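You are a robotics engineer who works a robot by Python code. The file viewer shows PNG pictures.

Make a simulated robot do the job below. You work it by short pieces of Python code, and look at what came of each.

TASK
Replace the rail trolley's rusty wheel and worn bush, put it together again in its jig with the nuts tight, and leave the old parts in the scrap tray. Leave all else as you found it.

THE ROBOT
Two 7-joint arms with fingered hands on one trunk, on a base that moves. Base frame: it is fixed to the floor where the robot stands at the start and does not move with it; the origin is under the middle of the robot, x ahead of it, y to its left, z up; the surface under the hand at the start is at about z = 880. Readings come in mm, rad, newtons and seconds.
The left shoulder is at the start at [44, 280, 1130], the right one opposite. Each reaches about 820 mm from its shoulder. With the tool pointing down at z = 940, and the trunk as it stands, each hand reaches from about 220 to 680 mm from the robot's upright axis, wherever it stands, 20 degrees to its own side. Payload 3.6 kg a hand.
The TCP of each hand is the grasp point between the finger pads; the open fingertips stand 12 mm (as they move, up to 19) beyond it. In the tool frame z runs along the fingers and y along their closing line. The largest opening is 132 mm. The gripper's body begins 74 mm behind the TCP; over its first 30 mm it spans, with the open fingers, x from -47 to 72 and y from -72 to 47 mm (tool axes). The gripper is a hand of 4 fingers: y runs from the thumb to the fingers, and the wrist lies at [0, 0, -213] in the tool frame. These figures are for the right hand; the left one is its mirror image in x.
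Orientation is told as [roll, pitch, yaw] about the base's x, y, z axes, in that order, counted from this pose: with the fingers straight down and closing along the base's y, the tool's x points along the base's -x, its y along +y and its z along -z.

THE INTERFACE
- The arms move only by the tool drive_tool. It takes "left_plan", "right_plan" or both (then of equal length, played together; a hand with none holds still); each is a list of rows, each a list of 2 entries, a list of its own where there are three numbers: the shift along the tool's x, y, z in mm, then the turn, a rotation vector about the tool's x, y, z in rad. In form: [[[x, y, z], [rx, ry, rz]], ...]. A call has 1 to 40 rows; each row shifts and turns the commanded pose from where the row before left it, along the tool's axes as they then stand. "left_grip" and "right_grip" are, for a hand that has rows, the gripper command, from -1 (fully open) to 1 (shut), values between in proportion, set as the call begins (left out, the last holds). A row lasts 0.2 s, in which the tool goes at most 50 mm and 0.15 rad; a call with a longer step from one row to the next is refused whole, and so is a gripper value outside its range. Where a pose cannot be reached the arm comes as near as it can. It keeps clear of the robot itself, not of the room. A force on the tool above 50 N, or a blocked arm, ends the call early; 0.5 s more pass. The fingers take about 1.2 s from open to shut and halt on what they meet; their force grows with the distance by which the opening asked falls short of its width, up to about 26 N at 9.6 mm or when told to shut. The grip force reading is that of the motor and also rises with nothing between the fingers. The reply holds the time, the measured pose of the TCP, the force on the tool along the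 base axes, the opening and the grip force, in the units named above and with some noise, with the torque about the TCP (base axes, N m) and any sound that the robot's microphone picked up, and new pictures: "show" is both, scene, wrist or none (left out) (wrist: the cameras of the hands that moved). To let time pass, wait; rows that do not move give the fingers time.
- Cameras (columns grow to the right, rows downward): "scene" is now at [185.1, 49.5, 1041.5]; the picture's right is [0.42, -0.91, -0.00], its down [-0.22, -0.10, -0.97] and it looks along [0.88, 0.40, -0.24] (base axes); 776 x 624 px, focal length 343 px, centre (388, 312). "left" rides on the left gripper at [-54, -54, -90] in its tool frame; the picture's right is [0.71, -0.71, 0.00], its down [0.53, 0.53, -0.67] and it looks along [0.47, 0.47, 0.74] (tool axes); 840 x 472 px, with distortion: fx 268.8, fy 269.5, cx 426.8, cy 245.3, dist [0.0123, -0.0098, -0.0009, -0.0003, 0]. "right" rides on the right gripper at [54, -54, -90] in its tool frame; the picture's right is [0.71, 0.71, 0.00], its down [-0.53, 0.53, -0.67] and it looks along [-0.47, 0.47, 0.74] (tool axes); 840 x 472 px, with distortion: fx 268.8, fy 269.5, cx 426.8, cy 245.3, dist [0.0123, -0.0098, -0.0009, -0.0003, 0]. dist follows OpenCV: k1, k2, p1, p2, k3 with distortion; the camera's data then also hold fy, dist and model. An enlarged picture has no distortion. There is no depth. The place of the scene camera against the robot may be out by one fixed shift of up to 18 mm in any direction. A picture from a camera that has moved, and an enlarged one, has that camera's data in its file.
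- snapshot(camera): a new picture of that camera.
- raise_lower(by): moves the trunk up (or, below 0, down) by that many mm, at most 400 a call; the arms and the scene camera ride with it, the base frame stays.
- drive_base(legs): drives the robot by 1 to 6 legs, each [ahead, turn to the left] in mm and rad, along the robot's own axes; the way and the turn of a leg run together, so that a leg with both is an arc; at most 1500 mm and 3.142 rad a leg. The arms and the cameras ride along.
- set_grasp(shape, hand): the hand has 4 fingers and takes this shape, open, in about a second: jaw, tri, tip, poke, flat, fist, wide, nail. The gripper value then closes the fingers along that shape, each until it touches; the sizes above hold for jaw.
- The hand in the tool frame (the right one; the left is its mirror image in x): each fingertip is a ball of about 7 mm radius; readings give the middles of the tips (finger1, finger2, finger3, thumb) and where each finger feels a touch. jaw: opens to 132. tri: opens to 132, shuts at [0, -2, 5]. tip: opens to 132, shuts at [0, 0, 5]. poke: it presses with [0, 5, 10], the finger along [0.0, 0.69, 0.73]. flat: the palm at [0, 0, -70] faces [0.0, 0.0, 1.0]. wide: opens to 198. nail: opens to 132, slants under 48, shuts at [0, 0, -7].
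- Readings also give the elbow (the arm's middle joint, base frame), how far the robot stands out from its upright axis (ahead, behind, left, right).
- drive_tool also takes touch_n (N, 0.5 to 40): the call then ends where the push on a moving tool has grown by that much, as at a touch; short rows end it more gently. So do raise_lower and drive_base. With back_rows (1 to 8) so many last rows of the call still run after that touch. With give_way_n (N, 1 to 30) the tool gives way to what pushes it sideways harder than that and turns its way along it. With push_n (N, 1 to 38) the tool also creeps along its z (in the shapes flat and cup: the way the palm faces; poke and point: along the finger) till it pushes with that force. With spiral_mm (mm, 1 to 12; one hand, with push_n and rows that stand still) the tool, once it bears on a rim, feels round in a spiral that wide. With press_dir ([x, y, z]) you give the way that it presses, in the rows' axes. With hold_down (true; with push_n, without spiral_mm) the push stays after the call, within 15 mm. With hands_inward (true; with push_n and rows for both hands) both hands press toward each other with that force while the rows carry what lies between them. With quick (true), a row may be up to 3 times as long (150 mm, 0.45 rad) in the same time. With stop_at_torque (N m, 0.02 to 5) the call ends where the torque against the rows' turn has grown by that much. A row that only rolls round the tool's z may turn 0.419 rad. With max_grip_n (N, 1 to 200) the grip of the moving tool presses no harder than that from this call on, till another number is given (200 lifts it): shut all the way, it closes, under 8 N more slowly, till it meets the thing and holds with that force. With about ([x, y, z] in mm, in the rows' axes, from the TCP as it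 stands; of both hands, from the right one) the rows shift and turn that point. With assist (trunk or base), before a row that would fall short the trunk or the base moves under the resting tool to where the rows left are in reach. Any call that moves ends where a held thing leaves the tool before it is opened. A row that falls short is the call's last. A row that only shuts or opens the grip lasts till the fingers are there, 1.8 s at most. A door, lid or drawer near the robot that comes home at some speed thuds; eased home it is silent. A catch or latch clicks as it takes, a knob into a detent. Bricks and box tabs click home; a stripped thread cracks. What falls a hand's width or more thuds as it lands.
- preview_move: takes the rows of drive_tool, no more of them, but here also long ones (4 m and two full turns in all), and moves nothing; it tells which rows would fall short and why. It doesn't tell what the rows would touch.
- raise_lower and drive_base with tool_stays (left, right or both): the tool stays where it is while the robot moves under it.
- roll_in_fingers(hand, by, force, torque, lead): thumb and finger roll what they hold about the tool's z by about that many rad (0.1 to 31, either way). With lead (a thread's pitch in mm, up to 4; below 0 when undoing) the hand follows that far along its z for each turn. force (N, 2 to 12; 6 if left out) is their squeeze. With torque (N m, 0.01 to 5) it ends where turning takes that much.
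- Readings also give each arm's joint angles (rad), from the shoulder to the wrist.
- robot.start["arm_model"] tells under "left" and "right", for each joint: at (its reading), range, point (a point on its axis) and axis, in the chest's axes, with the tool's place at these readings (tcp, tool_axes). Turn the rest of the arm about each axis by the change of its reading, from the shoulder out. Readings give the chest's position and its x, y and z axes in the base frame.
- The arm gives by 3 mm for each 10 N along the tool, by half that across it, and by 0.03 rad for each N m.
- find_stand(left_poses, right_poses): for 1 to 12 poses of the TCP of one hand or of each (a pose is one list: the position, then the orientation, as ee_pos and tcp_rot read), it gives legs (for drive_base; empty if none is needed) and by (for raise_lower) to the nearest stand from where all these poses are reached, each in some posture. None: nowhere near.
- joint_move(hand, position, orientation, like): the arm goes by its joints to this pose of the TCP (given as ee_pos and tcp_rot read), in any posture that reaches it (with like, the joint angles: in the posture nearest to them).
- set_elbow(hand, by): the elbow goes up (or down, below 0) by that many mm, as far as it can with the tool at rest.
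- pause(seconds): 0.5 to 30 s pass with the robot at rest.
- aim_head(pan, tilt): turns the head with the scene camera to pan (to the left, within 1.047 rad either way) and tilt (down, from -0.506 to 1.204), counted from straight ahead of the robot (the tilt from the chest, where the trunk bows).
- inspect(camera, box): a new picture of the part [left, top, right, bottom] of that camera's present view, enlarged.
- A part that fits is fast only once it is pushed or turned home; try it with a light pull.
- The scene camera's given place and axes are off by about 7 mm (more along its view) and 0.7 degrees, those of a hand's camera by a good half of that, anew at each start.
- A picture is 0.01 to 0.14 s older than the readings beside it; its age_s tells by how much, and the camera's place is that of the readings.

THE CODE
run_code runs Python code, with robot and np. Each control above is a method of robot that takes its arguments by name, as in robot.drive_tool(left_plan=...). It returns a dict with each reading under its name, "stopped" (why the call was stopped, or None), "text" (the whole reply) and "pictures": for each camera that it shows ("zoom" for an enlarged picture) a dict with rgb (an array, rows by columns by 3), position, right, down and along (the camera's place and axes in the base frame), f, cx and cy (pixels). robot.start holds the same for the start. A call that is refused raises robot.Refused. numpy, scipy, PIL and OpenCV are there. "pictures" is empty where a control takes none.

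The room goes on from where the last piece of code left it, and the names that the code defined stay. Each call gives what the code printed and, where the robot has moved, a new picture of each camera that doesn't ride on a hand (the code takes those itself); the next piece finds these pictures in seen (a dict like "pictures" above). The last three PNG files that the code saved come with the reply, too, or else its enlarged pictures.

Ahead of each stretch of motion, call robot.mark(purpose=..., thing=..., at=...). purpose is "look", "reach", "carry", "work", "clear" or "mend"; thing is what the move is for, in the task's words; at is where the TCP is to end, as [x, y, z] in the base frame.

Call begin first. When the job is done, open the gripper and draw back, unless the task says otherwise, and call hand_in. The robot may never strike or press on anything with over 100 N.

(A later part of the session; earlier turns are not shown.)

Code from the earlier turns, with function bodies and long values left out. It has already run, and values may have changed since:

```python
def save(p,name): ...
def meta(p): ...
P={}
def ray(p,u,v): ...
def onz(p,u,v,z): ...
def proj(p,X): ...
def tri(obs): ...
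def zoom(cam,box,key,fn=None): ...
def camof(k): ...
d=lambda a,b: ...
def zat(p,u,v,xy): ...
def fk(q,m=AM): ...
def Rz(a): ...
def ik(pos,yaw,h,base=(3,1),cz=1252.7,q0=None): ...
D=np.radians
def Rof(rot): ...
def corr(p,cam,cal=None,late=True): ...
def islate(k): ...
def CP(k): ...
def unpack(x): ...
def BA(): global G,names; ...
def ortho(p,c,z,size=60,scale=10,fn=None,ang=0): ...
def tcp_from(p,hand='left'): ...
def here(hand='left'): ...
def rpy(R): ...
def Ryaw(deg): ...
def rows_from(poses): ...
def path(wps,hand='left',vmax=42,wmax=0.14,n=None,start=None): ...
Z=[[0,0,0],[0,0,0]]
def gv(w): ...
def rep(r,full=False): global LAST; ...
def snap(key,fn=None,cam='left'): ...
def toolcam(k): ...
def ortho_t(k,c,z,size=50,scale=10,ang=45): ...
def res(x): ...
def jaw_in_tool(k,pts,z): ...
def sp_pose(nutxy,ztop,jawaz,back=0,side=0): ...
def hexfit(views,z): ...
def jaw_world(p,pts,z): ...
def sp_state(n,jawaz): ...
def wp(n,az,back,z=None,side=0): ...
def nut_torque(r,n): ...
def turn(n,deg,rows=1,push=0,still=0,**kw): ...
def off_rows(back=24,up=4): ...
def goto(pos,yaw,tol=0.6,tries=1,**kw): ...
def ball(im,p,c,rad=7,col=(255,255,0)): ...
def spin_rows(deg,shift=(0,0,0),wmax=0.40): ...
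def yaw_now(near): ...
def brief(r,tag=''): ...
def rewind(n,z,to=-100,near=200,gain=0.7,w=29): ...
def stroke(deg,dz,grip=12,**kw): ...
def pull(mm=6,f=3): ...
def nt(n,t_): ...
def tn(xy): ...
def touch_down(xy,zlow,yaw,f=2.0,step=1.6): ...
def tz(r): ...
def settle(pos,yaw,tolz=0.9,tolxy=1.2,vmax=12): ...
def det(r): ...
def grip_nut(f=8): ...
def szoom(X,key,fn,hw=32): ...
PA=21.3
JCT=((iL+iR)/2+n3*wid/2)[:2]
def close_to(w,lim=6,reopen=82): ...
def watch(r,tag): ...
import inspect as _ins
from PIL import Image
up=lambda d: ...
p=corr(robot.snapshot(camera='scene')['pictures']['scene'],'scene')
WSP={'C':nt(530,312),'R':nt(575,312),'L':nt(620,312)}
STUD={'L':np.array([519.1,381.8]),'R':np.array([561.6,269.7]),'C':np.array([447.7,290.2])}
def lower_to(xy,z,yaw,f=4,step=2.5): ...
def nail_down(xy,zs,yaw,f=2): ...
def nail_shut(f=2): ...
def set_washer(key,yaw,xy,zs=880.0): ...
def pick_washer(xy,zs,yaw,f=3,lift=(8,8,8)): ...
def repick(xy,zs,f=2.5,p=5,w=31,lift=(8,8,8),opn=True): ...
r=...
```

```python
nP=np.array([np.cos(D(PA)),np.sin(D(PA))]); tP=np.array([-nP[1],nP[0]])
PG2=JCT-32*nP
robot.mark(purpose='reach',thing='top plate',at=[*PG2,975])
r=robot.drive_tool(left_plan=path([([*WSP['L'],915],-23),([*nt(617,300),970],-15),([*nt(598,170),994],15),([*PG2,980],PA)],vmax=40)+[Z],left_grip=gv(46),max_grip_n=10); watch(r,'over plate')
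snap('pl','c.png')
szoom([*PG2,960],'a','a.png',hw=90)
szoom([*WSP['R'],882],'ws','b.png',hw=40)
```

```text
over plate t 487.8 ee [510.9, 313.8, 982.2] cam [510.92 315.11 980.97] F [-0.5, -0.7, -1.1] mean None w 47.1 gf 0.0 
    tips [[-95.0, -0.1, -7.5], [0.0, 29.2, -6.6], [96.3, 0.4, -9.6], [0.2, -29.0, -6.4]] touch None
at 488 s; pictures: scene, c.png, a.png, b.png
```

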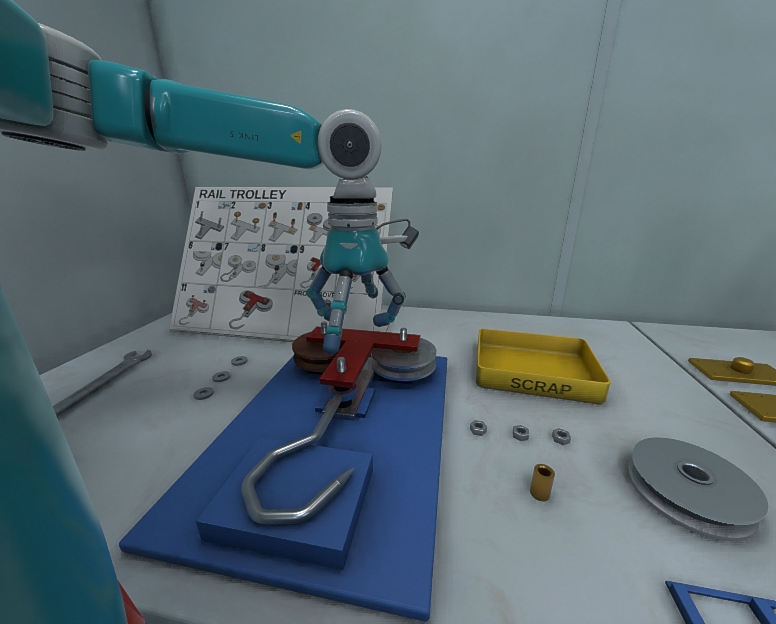

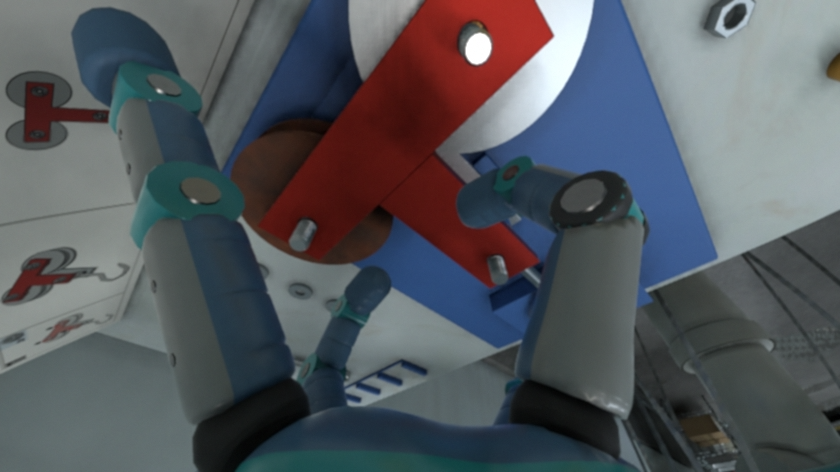

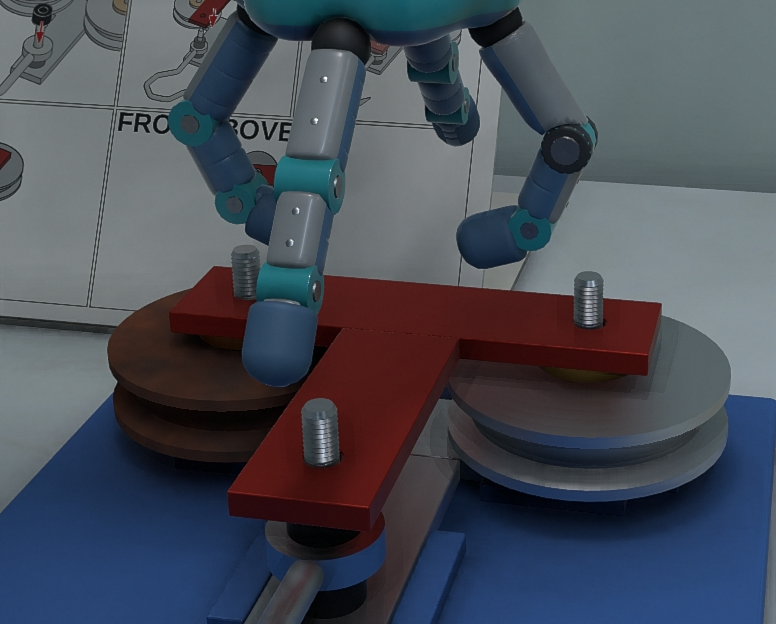

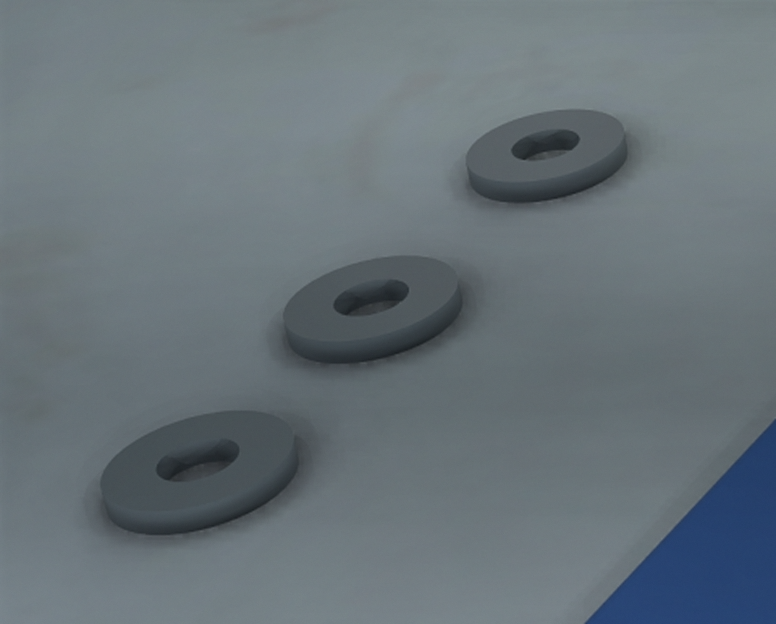

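```python
p=CP('pl')
for nm,uv in dict(Rnear=(553.5,36),Lfar=(258,226),Lnear=(315,261),inR=(436,153),inL=(381,204),endR=(538.5,262),endL=(491,287)).items():
    X=onz(p,uv[0],uv[1],946.8); d=X[:2]-JCT; print(nm,X.round(1),round(d@nP,1),round(d@tP,1))
for k,v in STUD.items(): d=v-JCT; print(k,round(d@nP,1),round(d@tP,1))
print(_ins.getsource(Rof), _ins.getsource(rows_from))
zoom('left',[360,130,560,300],'b','b.png')
```

```text
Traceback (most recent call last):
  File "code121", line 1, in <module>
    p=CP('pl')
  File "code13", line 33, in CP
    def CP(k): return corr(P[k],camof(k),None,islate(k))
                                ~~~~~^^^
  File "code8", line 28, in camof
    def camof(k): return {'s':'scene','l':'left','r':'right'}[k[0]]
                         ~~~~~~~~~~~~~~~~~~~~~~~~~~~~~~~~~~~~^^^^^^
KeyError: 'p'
at 488 s; pictures: none, as the robot has not moved
```

```python
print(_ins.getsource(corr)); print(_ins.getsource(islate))
P['l_pl']=P['pl']
p=CP('l_pl')
for nm,uv in dict(Rnear=(553.5,36),Lfar=(258,226),Lnear=(315,261),inR=(436,153),inL=(381,204),endR=(538.5,262),endL=(491,287)).items():
    X=onz(p,uv[0],uv[1],946.8); d=X[:2]-JCT; print(nm,X.round(1),round(d@nP,1),round(d@tP,1))
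for k,v in STUD.items(): d=v-JCT; print(k,round(d@nP,1),round(d@tP,1))
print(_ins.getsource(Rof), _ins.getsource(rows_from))
```

```text
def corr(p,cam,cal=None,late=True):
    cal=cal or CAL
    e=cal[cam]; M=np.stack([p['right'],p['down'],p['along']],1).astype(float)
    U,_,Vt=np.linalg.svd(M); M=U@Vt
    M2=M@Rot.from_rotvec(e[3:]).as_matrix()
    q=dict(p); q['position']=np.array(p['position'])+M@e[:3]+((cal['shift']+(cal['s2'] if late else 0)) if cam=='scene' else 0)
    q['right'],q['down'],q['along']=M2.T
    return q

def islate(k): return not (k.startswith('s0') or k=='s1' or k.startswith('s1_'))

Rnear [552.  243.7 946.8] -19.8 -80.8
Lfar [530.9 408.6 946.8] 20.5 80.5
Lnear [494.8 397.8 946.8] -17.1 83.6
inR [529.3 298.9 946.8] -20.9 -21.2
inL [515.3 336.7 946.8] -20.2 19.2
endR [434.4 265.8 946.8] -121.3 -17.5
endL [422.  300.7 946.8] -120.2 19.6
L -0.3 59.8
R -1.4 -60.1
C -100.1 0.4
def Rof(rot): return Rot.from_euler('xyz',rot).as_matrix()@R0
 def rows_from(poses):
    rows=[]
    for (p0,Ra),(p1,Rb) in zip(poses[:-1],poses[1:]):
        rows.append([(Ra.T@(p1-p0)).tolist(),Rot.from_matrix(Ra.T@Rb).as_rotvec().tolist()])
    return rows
at 488 s; pictures: none, as the robot has not moved
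```

```python
TH=D(13)
def Mpose(nM,zM,th=TH,tM=-0.3):
    M=np.r_[JCT+nM*nP+tM*tP,zM]; return M+6.5*np.r_[-np.sin(th)*nP,-np.cos(th)]
def Mnow():
    t,R=here(); M=t+R@np.array([0,0,-6.5]); d=M[:2]-JCT; return np.array([d@nP,d@tP,M[2]]).round(1),np.degrees(rpy(R)).round(1)
robot.mark(purpose='reach',thing='top plate',at=Mpose(-33,938.5).tolist())
r=robot.drive_tool(left_plan=path([(Mpose(-33,960),PA,0,TH)],vmax=14,wmax=0.09)+[Z]); watch(r,'a'); print(Mnow())
r=robot.drive_tool(left_plan=path([(Mpose(-33,938.5),PA,0,TH)],vmax=5),touch_n=3); watch(r,'b'); print(Mnow())
szoom([*PG2,950],'a','a.png',hw=80)
zoom('left',[300,130,560,330],'b','b.png')
```

```text
a t 489.2 ee [508.1, 314.1, 952.5] cam [509.22 312.76 952.97] F [-0.3, 0.0, -0.2] mean None w 47.1 gf 0.0 
    tips [[-95.0, -0.1, -7.5], [0.0, 29.2, -6.6], [96.3, 0.4, -9.6], [0.2, -29.0, -6.4]] touch None
(array([-33.1,  -0.9, 959.3]), array([-0.5, 12.6, 21.3]))
b t 490.9 ee [507.6, 313.0, 930.7] cam [507.04 312.58 931.62] F [0.3, 0.1, 1.0] mean None w 47.1 gf 0.0 
    tips [[-95.0, -0.1, -7.5], [0.0, 29.2, -6.6], [96.3, 0.4, -9.6], [0.2, -29.0, -6.4]] touch None
(array([-35.2,  -0.3, 937.9]), array([ 0.1, 13.2, 21.5]))
at 491 s; pictures: scene, a.png, b.png
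```

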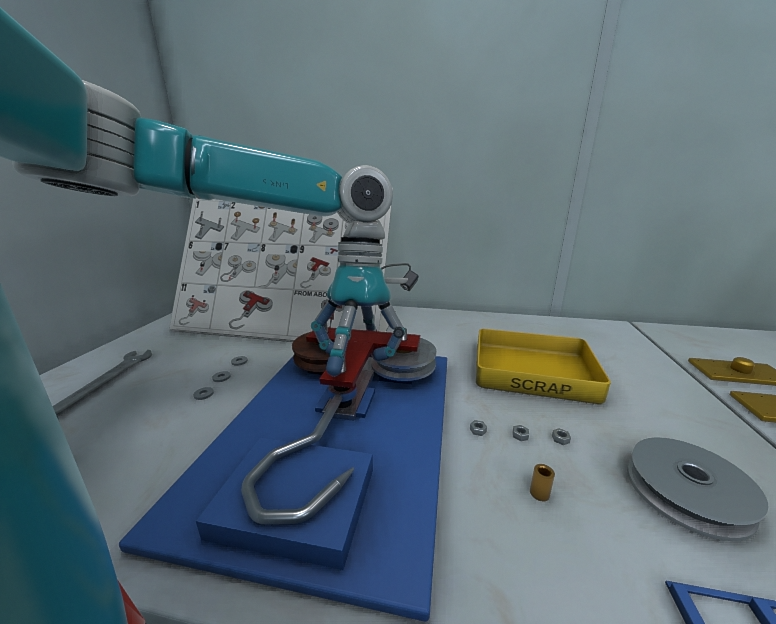

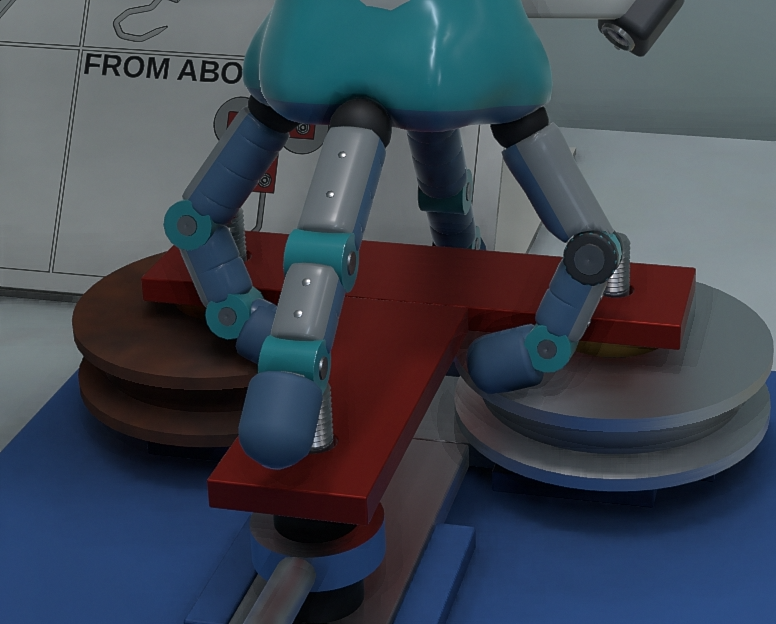

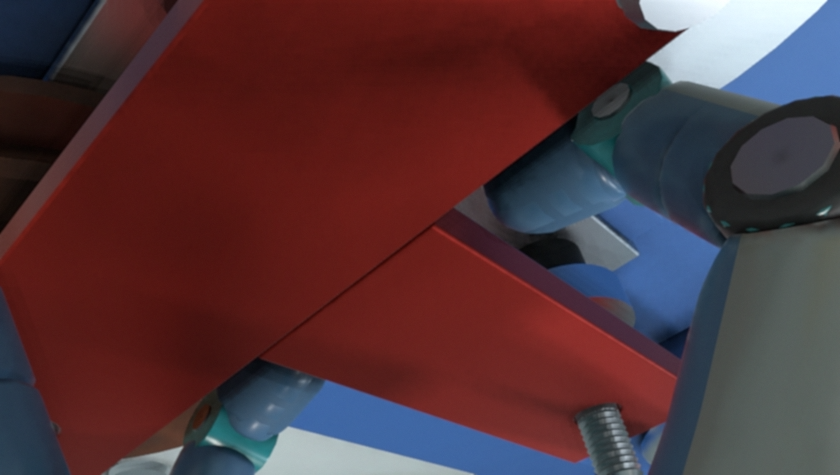

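```python
robot.mark(purpose='work',thing='top plate',at=Mpose(-31.5,950).tolist())
r=robot.drive_tool(left_plan=path([(Mpose(-31.3,938.3),PA,0,TH)],n=2)+[Z]); print(Mnow(),r['left_force'])
r=robot.drive_tool(left_plan=[Z]*2,left_grip=1,max_grip_n=5); watch(r,'shut'); print(Mnow(),r['left_moment'])
szoom([*PG2,950],'a','a.png',hw=80)
```

```text
(array([-30. ,  -0.9, 938. ]), array([ 0.2, 13. , 21.4])) [-1.1, -0.2, 0.5]
shut t 492.8 ee [512.6, 314.0, 933.8] cam [512.95 314.17 932.58] F [1.7, 0.3, 4.9] mean [0.13, 0.38, 2.46] w 32.3 gf 0.2 
    tips [[-95.0, -0.1, -7.5], [-0.4, 23.7, -6.4], [96.3, 0.4, -9.6], [-0.4, -23.1, -6.6]] touch None
(array([-29.1,  -1. , 938.9]), array([ 0.1, 12.7, 21.4])) [0.0, 0.01, -0.07]
at 493 s; pictures: scene, a.png
```

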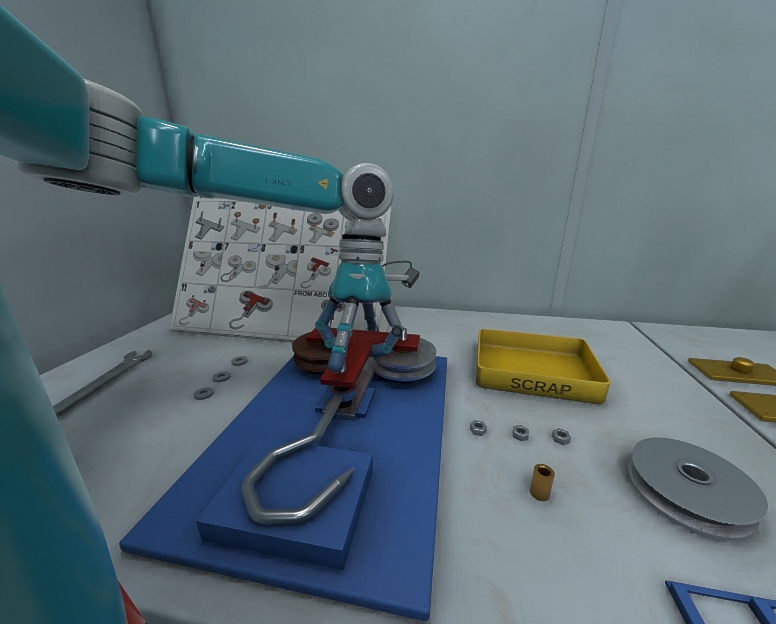

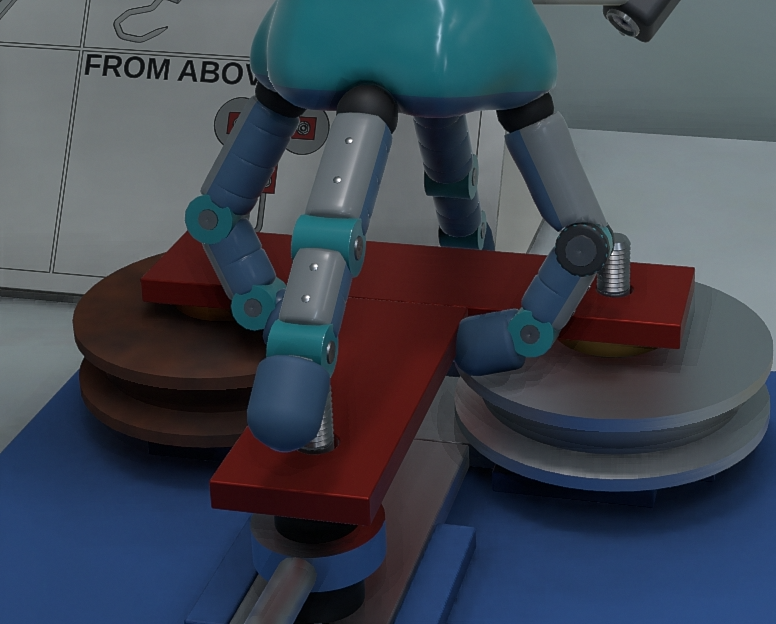

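```python
def wrow(d,R=None):
    R=here()[1] if R is None else R
    return [(R.T@np.array(d,float)).tolist(),[0,0,0]]
R=here()[1]
r=robot.drive_tool(left_plan=[wrow((0,0,6),R),wrow((0,0,7),R),Z,Z]); watch(r,'lift'); print(Mnow(),r['left_moment'])
szoom([*PG2,950],'a','a.png',hw=80)
zoom('left',[300,130,560,330],'b','b.png')
```

```text
lift t 494.1 ee [512.0, 314.2, 945.3] cam [511.36 313.11 945.21] F [0.4, -0.5, 0.9] mean [0.05, -0.02, 1.1] w 26.1 gf 0.0 
    tips [[-93.5, -0.1, -7.3], [0.3, 19.5, -7.4], [93.7, 0.2, -6.7], [-0.6, -18.0, -7.9]] touch [None, [-3.5, 14.0, -2.0], None, [-3.4, -15.2, -2.3]]
(array([-31. ,  -1.4, 951.5]), array([ 0.3, 12.9, 21.6])) [0.03, -0.01, -0.03]
at 494 s; pictures: scene, a.png, b.png
```

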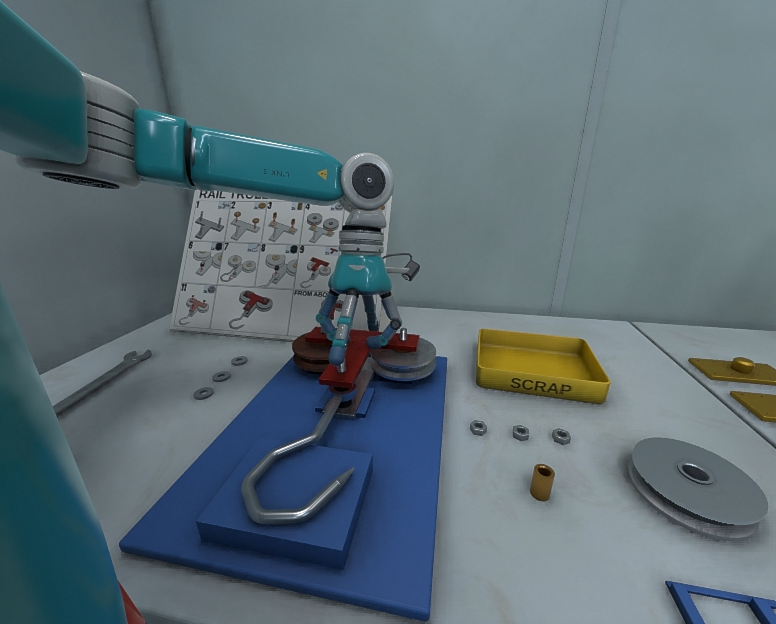

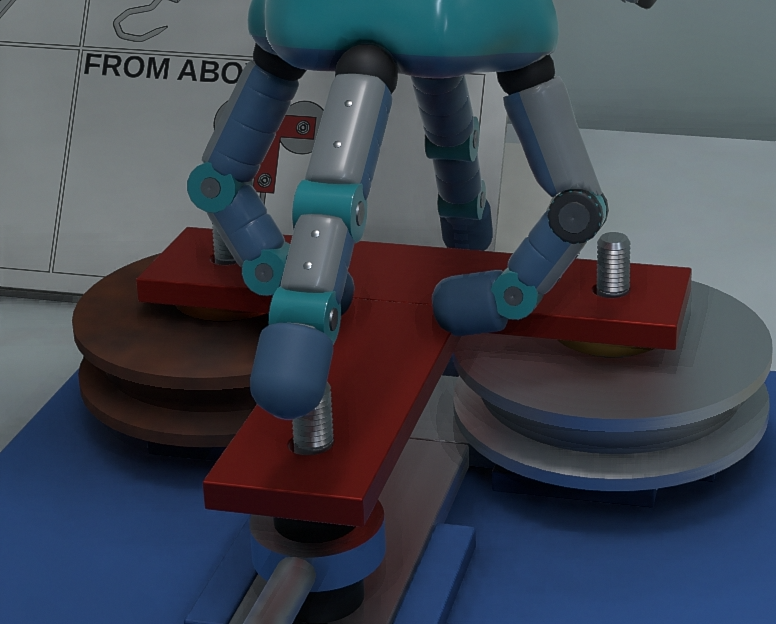

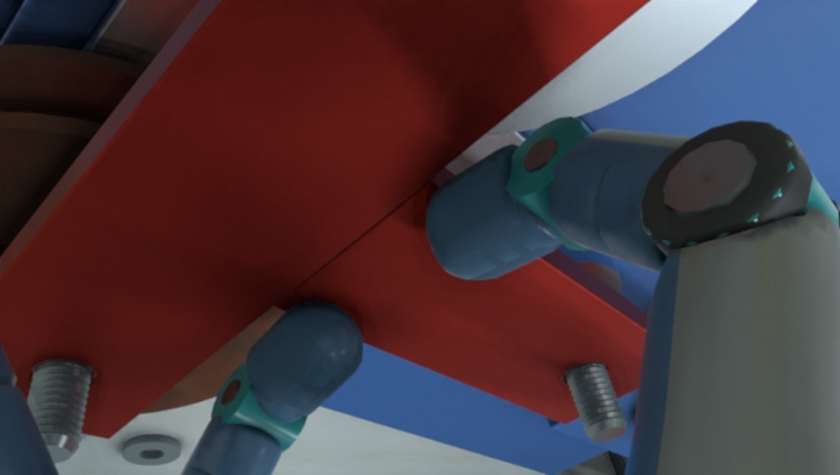

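```python
robot.mark(purpose='mend',thing='top plate',at=Mpose(-31,938.5).tolist())
r=robot.drive_tool(left_plan=[Z],left_grip=gv(46),max_grip_n=10)
r=robot.drive_tool(left_plan=path([(Mpose(-31.5,938.0,tM=0.3),PA,0,TH)],vmax=5)+[Z],touch_n=4); watch(r,'down'); print(Mnow())
r=robot.drive_tool(left_plan=[Z]*2,left_grip=1,max_grip_n=5); watch(r,'shut'); print(Mnow(),r['left_moment'])
for k in range(3):
    if r['left_finger_force']>3.5: break
    r=robot.drive_tool(left_plan=[Z]*2); watch(r,'wait'); print(Mnow(),r['left_moment'])
szoom([*PG2,950],'a','a.png',hw=80)
```

```text
down t 496.6 ee [509.1, 313.7, 932.0] cam [510.88 312.57 932.89] F [-0.8, -0.6, 0.0] mean None w 47.8 gf 0.0 
    tips [[-96.7, 0.2, -9.1], [0.0, 28.7, -7.2], [96.0, 0.6, -9.0], [-0.4, -30.0, -7.3]] touch None
(array([-31.7,  -1.7, 939.2]), array([-0.2, 12.7, 21. ]))
shut t 497.9 ee [511.3, 314.5, 935.6] cam [511.49 314.73 935.07] F [0.4, -0.4, 3.7] mean [0.28, 0.47, 2.95] w 30.9 gf 0.1 
    tips [[-96.7, 0.2, -9.1], [-0.4, 24.3, -5.4], [96.0, 0.6, -9.0], [0.5, -21.9, -6.6]] touch [None, [-0.2, 20.9, -5.0], None, [0.3, -19.5, -5.6]]
(array([-30.3,   0.1, 941.4]), array([-0.3, 12.7, 20.9])) [0.07, 0.0, 0.04]
wait t 498.8 ee [511.3, 313.6, 936.4] cam [510.52 313.4  936.59] F [0.8, 1.1, 9.1] mean [1.19, 0.64, 7.48] w 37.3 gf 4.9 
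    tips [[-89.1, -0.5, -3.7], [-0.2, 27.5, -5.1], [87.8, 0.2, -3.1], [0.2, -25.1, -8.1]] touch [None, None, [75.6, 0.2, -10.7], None]
(array([-31.7,  -0.8, 942.9]), array([-0.3, 12.7, 21. ])) [0.01, 0.01, 0.0]
at 499 s; pictures: scene, a.png
```

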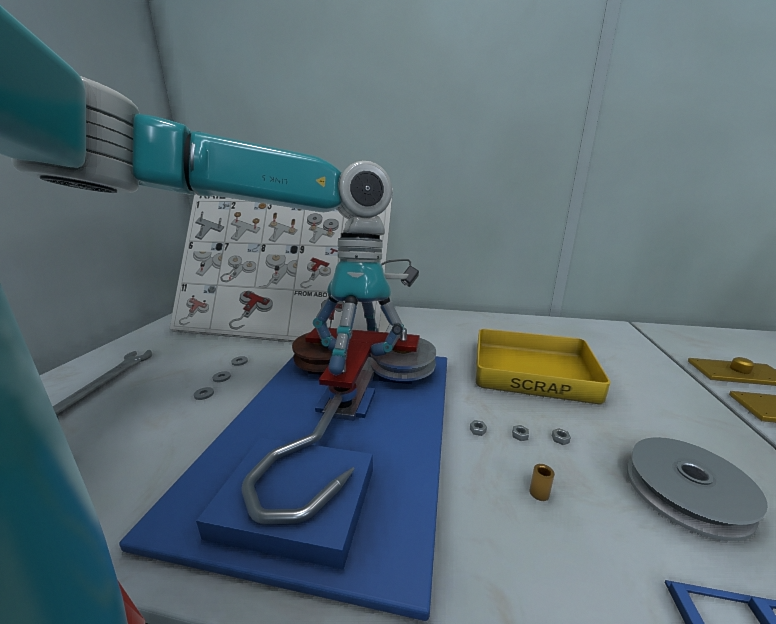

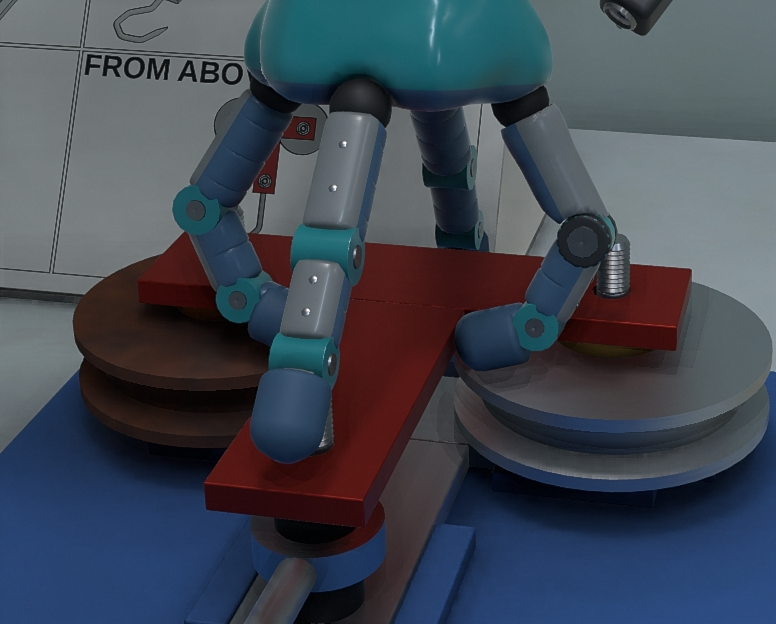

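```python
ims=[]
X=np.r_[JCT-31*nP-30*tP,945]
for k in range(6):
    ims.append(szoom(X,'a',None,hw=26)['rgb'][::2,::2])
    if k%2==1:
        r=robot.drive_tool(left_plan=[Z]); watch(r,'w%d'%k)
Image.fromarray(np.vstack([np.hstack(ims[:3]),np.hstack(ims[3:])])).save('m.png')
```

```text
w1 t 499.5 ee [510.0, 312.9, 934.3] cam [510.97 314.37 936.68] F [0.3, -0.1, 6.7] mean [1.13, 0.32, 7.85] w 38.2 gf 5.1 
    tips [[-79.2, 0.7, 2.5], [-0.2, 27.5, -5.1], [87.4, -0.2, -2.1], [0.2, -25.1, -8.1]] touch [None, None, [76.0, 0.2, -10.0], None]
w3 t 500.0 ee [509.8, 312.9, 933.9] cam [510.71 314.35 936.24] F [0.3, 1.0, 6.3] mean [0.99, 0.62, 7.05] w 38.7 gf 4.7 
    tips [[-79.2, 0.7, 2.5], [-0.2, 27.5, -5.1], [85.7, 0.3, -1.6], [0.2, -25.1, -8.1]] touch [None, None, [75.9, -0.2, -10.3], None]
w5 t 500.4 ee [509.5, 314.3, 934.7] cam [510.43 314.52 934.96] F [0.1, -0.7, 6.6] mean [0.09, 0.09, 6.57] w 38.4 gf 5.0 
    tips [[-79.2, 0.7, 2.5], [-0.2, 27.5, -5.1], [85.7, 0.3, -1.6], [0.2, -25.2, -6.1]] touch [None, None, [75.9, -0.4, -9.8], None]
at 500 s; pictures: scene, m.png
```

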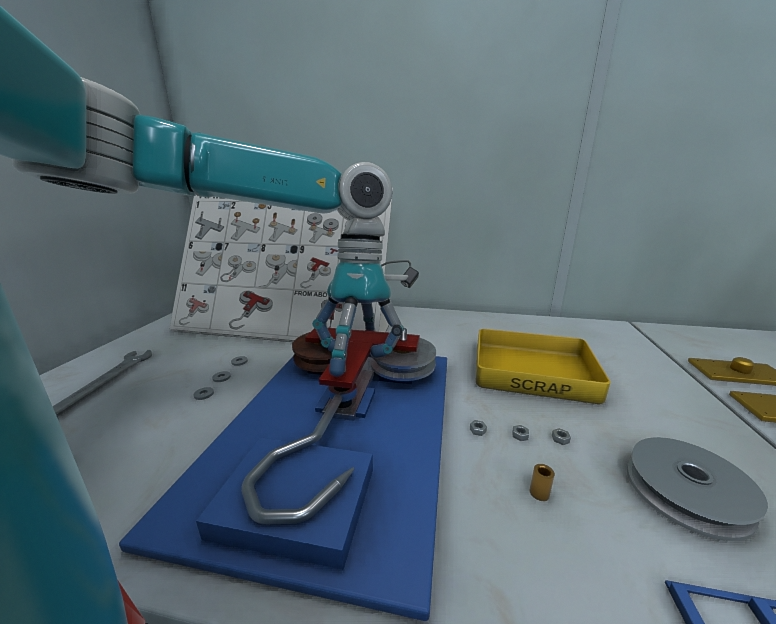

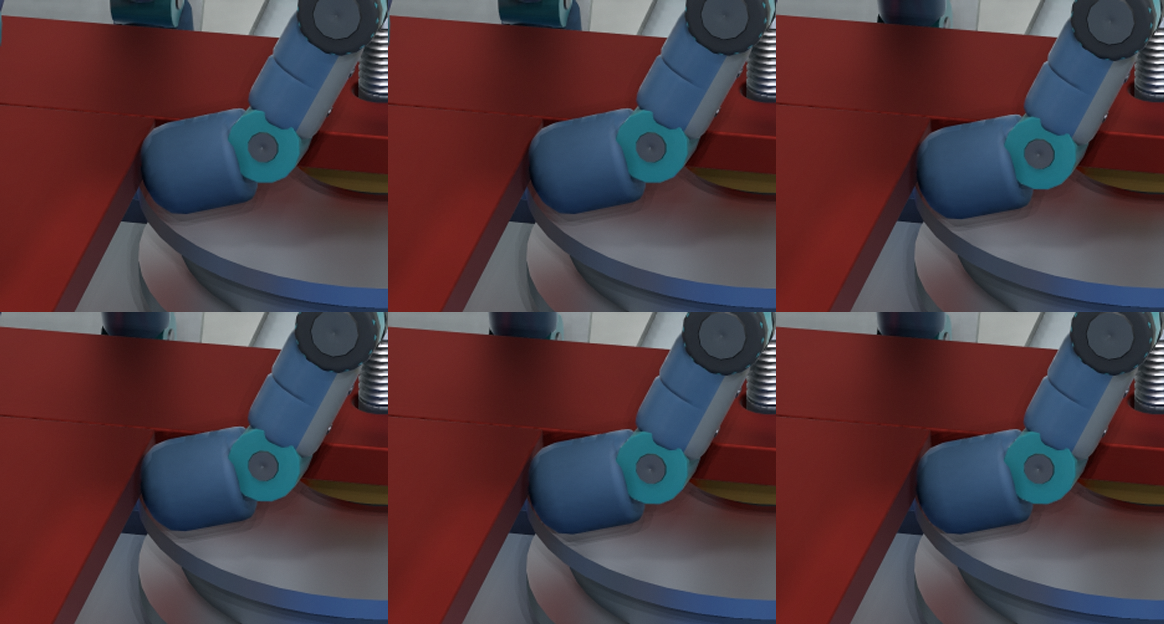

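```python
robot.mark(purpose='mend',thing='top plate',at=[*(JCT-50.5*nP),990])
r=robot.drive_tool(left_plan=[Z],left_grip=gv(47),max_grip_n=10); watch(r,'open')
PG3=JCT-50.5*nP
r=robot.drive_tool(left_plan=path([(Mpose(-33,965),PA,0,TH),([*(JCT-42*nP),988],50,0,TH/2),([*PG3,992],PA+90)],vmax=20,wmax=0.14)); watch(r,'up')
r=robot.set_grasp(shape='wide',hand='left'); watch(r,'wide')
def gw(w): return float(np.clip(1-2*w/198,-1,1))
robot.mark(purpose='reach',thing='top plate',at=[*PG3,945])
r=robot.drive_tool(left_plan=path([([*PG3,968],PA+90)],vmax=8)+[Z],left_grip=gw(156),max_grip_n=10); watch(r,'over')
szoom([*PG3,970],'a','a.png',hw=110)
snap('l_w','b.png')
```

```text
open t 502.2 ee [510.4, 313.4, 933.1] cam [510.36 313.74 934.4 ] F [0.3, -0.2, 0.3] mean [-0.12, 0.23, 1.6] w 47.5 gf 0.0 
    tips [[-96.5, -0.5, -8.9], [-0.6, 30.3, -6.3], [95.2, 0.7, -8.6], [0.1, -29.7, -6.8]] touch None
up t 505.7 ee [494.0, 309.8, 990.1] cam [494.69 309.55 990.24] F [-0.3, -0.2, -0.7] mean None w 47.8 gf 0.0 
    tips [[-95.8, 0.4, -10.1], [-0.6, 30.3, -6.3], [94.9, 0.7, -8.3], [0.1, -29.7, -6.8]] touch None
wide t 506.6 ee [494.1, 309.6, 990.0] cam [494.75 309.36 990.19] F [-0.1, 0.1, -0.4] mean None w 193.1 gf 0.0 
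    tips [[-103.6, -0.2, -15.8], [0.0, 101.9, -14.7], [102.6, -0.3, -16.1], [0.4, -103.5, -16.6]] touch None
over t 508.3 ee [492.7, 307.8, 968.0] cam [494.78 306.17 967.21] F [-0.8, -0.2, -0.4] mean None w 175.9 gf 0.1 
    tips [[-89.9, -0.7, -3.7], [-0.5, 89.7, -4.2], [90.7, 0.1, -4.2], [0.2, -84.2, -1.9]] touch None
at 509 s; pictures: scene, a.png, b.png
```

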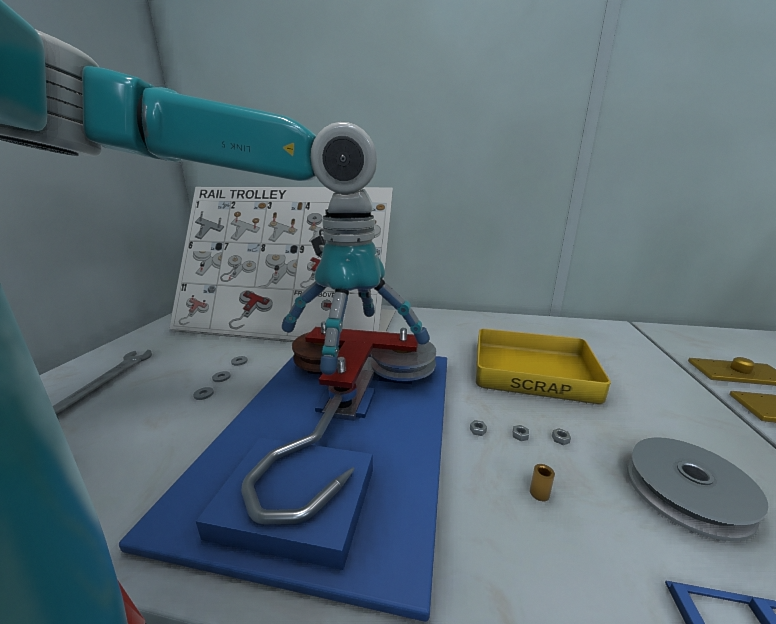

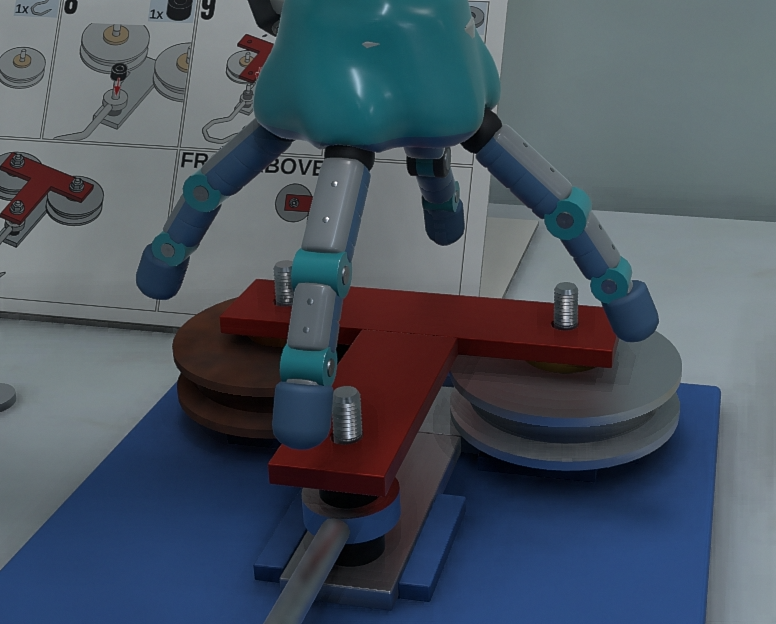

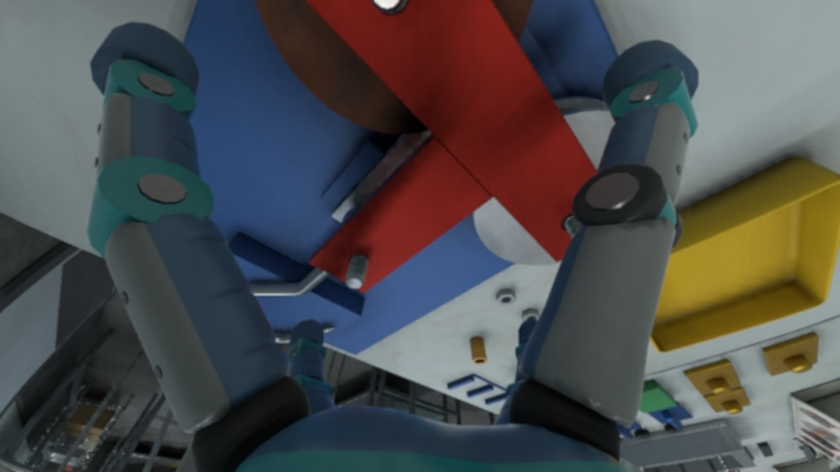

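```python
r=robot.drive_tool(left_plan=path([([*PG3,943.5],PA+90)],vmax=8)+[Z],touch_n=4); watch(r,'down')
szoom([*PG3,960],'a','a.png',hw=110)
robot.mark(purpose='work',thing='top plate',at=[*PG3,955])
r=robot.drive_tool(left_plan=[Z]*2,left_grip=gw(128),max_grip_n=5); watch(r,'shut'); print(r['left_moment'])
r=robot.drive_tool(left_plan=[Z]*3); watch(r,'wait'); print(r['left_moment'])
szoom([*PG3,960],'b','b.png',hw=110)
snap('l_w','c.png')
```

```text
down t 510.8 ee [491.3, 309.7, 943.6] cam [491.46 309.25 943.9 ] F [-0.4, 0.2, 0.0] mean None w 155.1 gf 0.1 
    tips [[-84.3, 0.5, -1.3], [0.3, 85.2, -1.5], [84.5, 0.6, -2.6], [0.2, -84.2, -1.9]] touch None
shut t 512.3 ee [491.8, 309.5, 943.7] cam [492.11 309.59 944.27] F [-0.8, -1.5, -1.1] mean [-0.13, -0.56, -0.07] w 128.3 gf 4.4 
    tips [[-60.3, -0.5, 8.6], [0.0, 72.2, 3.7], [60.5, -0.5, 8.5], [-0.1, -74.5, 4.3]] touch [None, [-0.6, 70.0, -2.0], None, [-0.1, -71.7, -1.7]]
[-0.06, -0.06, 0.05]
wait t 514.0 ee [491.8, 309.7, 944.1] cam [492.5  309.47 943.97] F [-0.9, 4.3, 0.3] mean [-0.04, -0.53, -0.48] w 125.0 gf 1.1 
    tips [[-67.1, 0.1, 5.6], [0.1, 72.6, 3.2], [67.5, 0.1, 5.8], [0.2, -73.9, 3.7]] touch None
[0.18, 0.13, -0.73]
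at 515 s; pictures: scene, a.png, b.png, c.png
```

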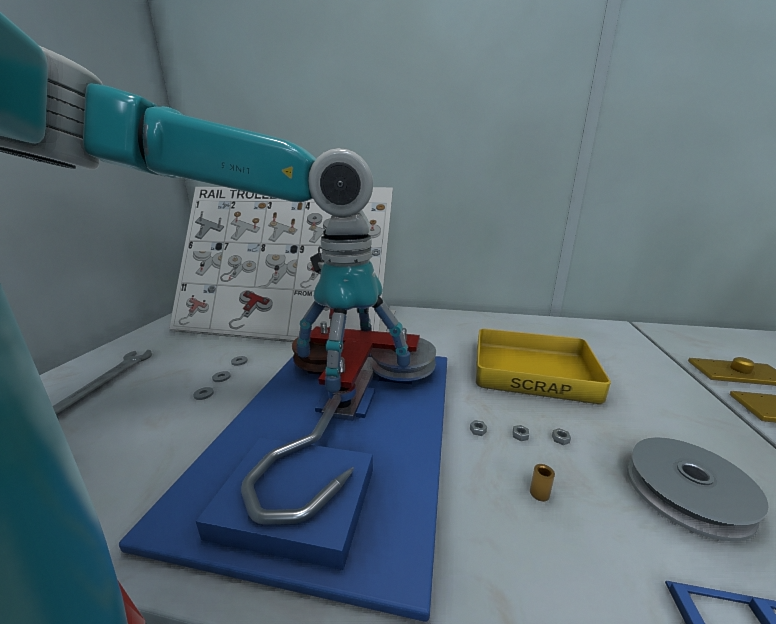

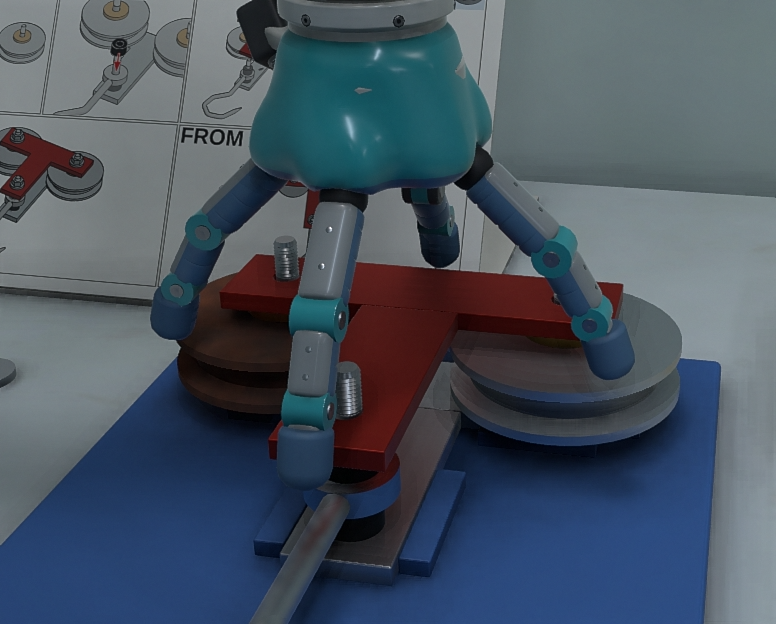

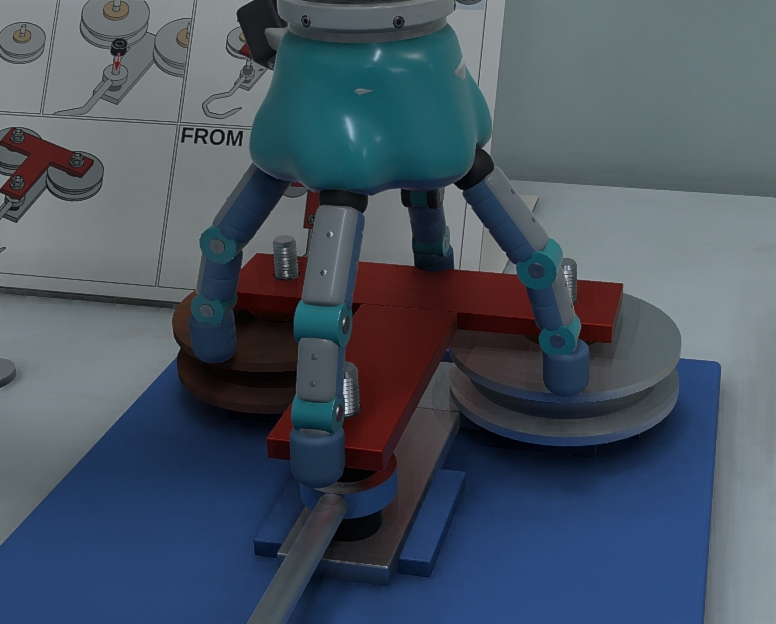

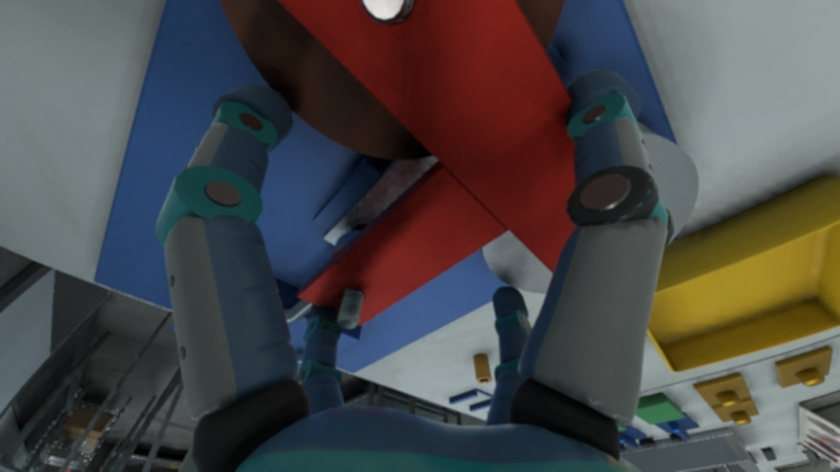

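```python
r=robot.drive_tool(left_plan=[Z,Z,up(5),up(6),Z,Z,Z],left_grip=gw(116),max_grip_n=10); watch(r,'lift'); print(r['left_moment'])
szoom([*PG3,960],'b','b.png',hw=110)
snap('l_w','c.png')
```

```text
lift t 516.8 ee [493.0, 309.0, 957.1] cam [493.62 309.85 958.41] F [0.9, 1.0, 4.8] mean [-0.87, -0.47, 4.41] w 112.8 gf 0.6 
    tips [[-62.7, -0.5, 5.8], [0.1, 62.2, 5.7], [61.4, 0.0, 6.0], [-0.3, -63.3, 5.6]] touch [None, [0.0, 65.8, 12.9], None, [-2.1, -67.5, 12.2]]
[-0.04, 0.14, 0.03]
at 517 s; pictures: scene, b.png, c.png
```

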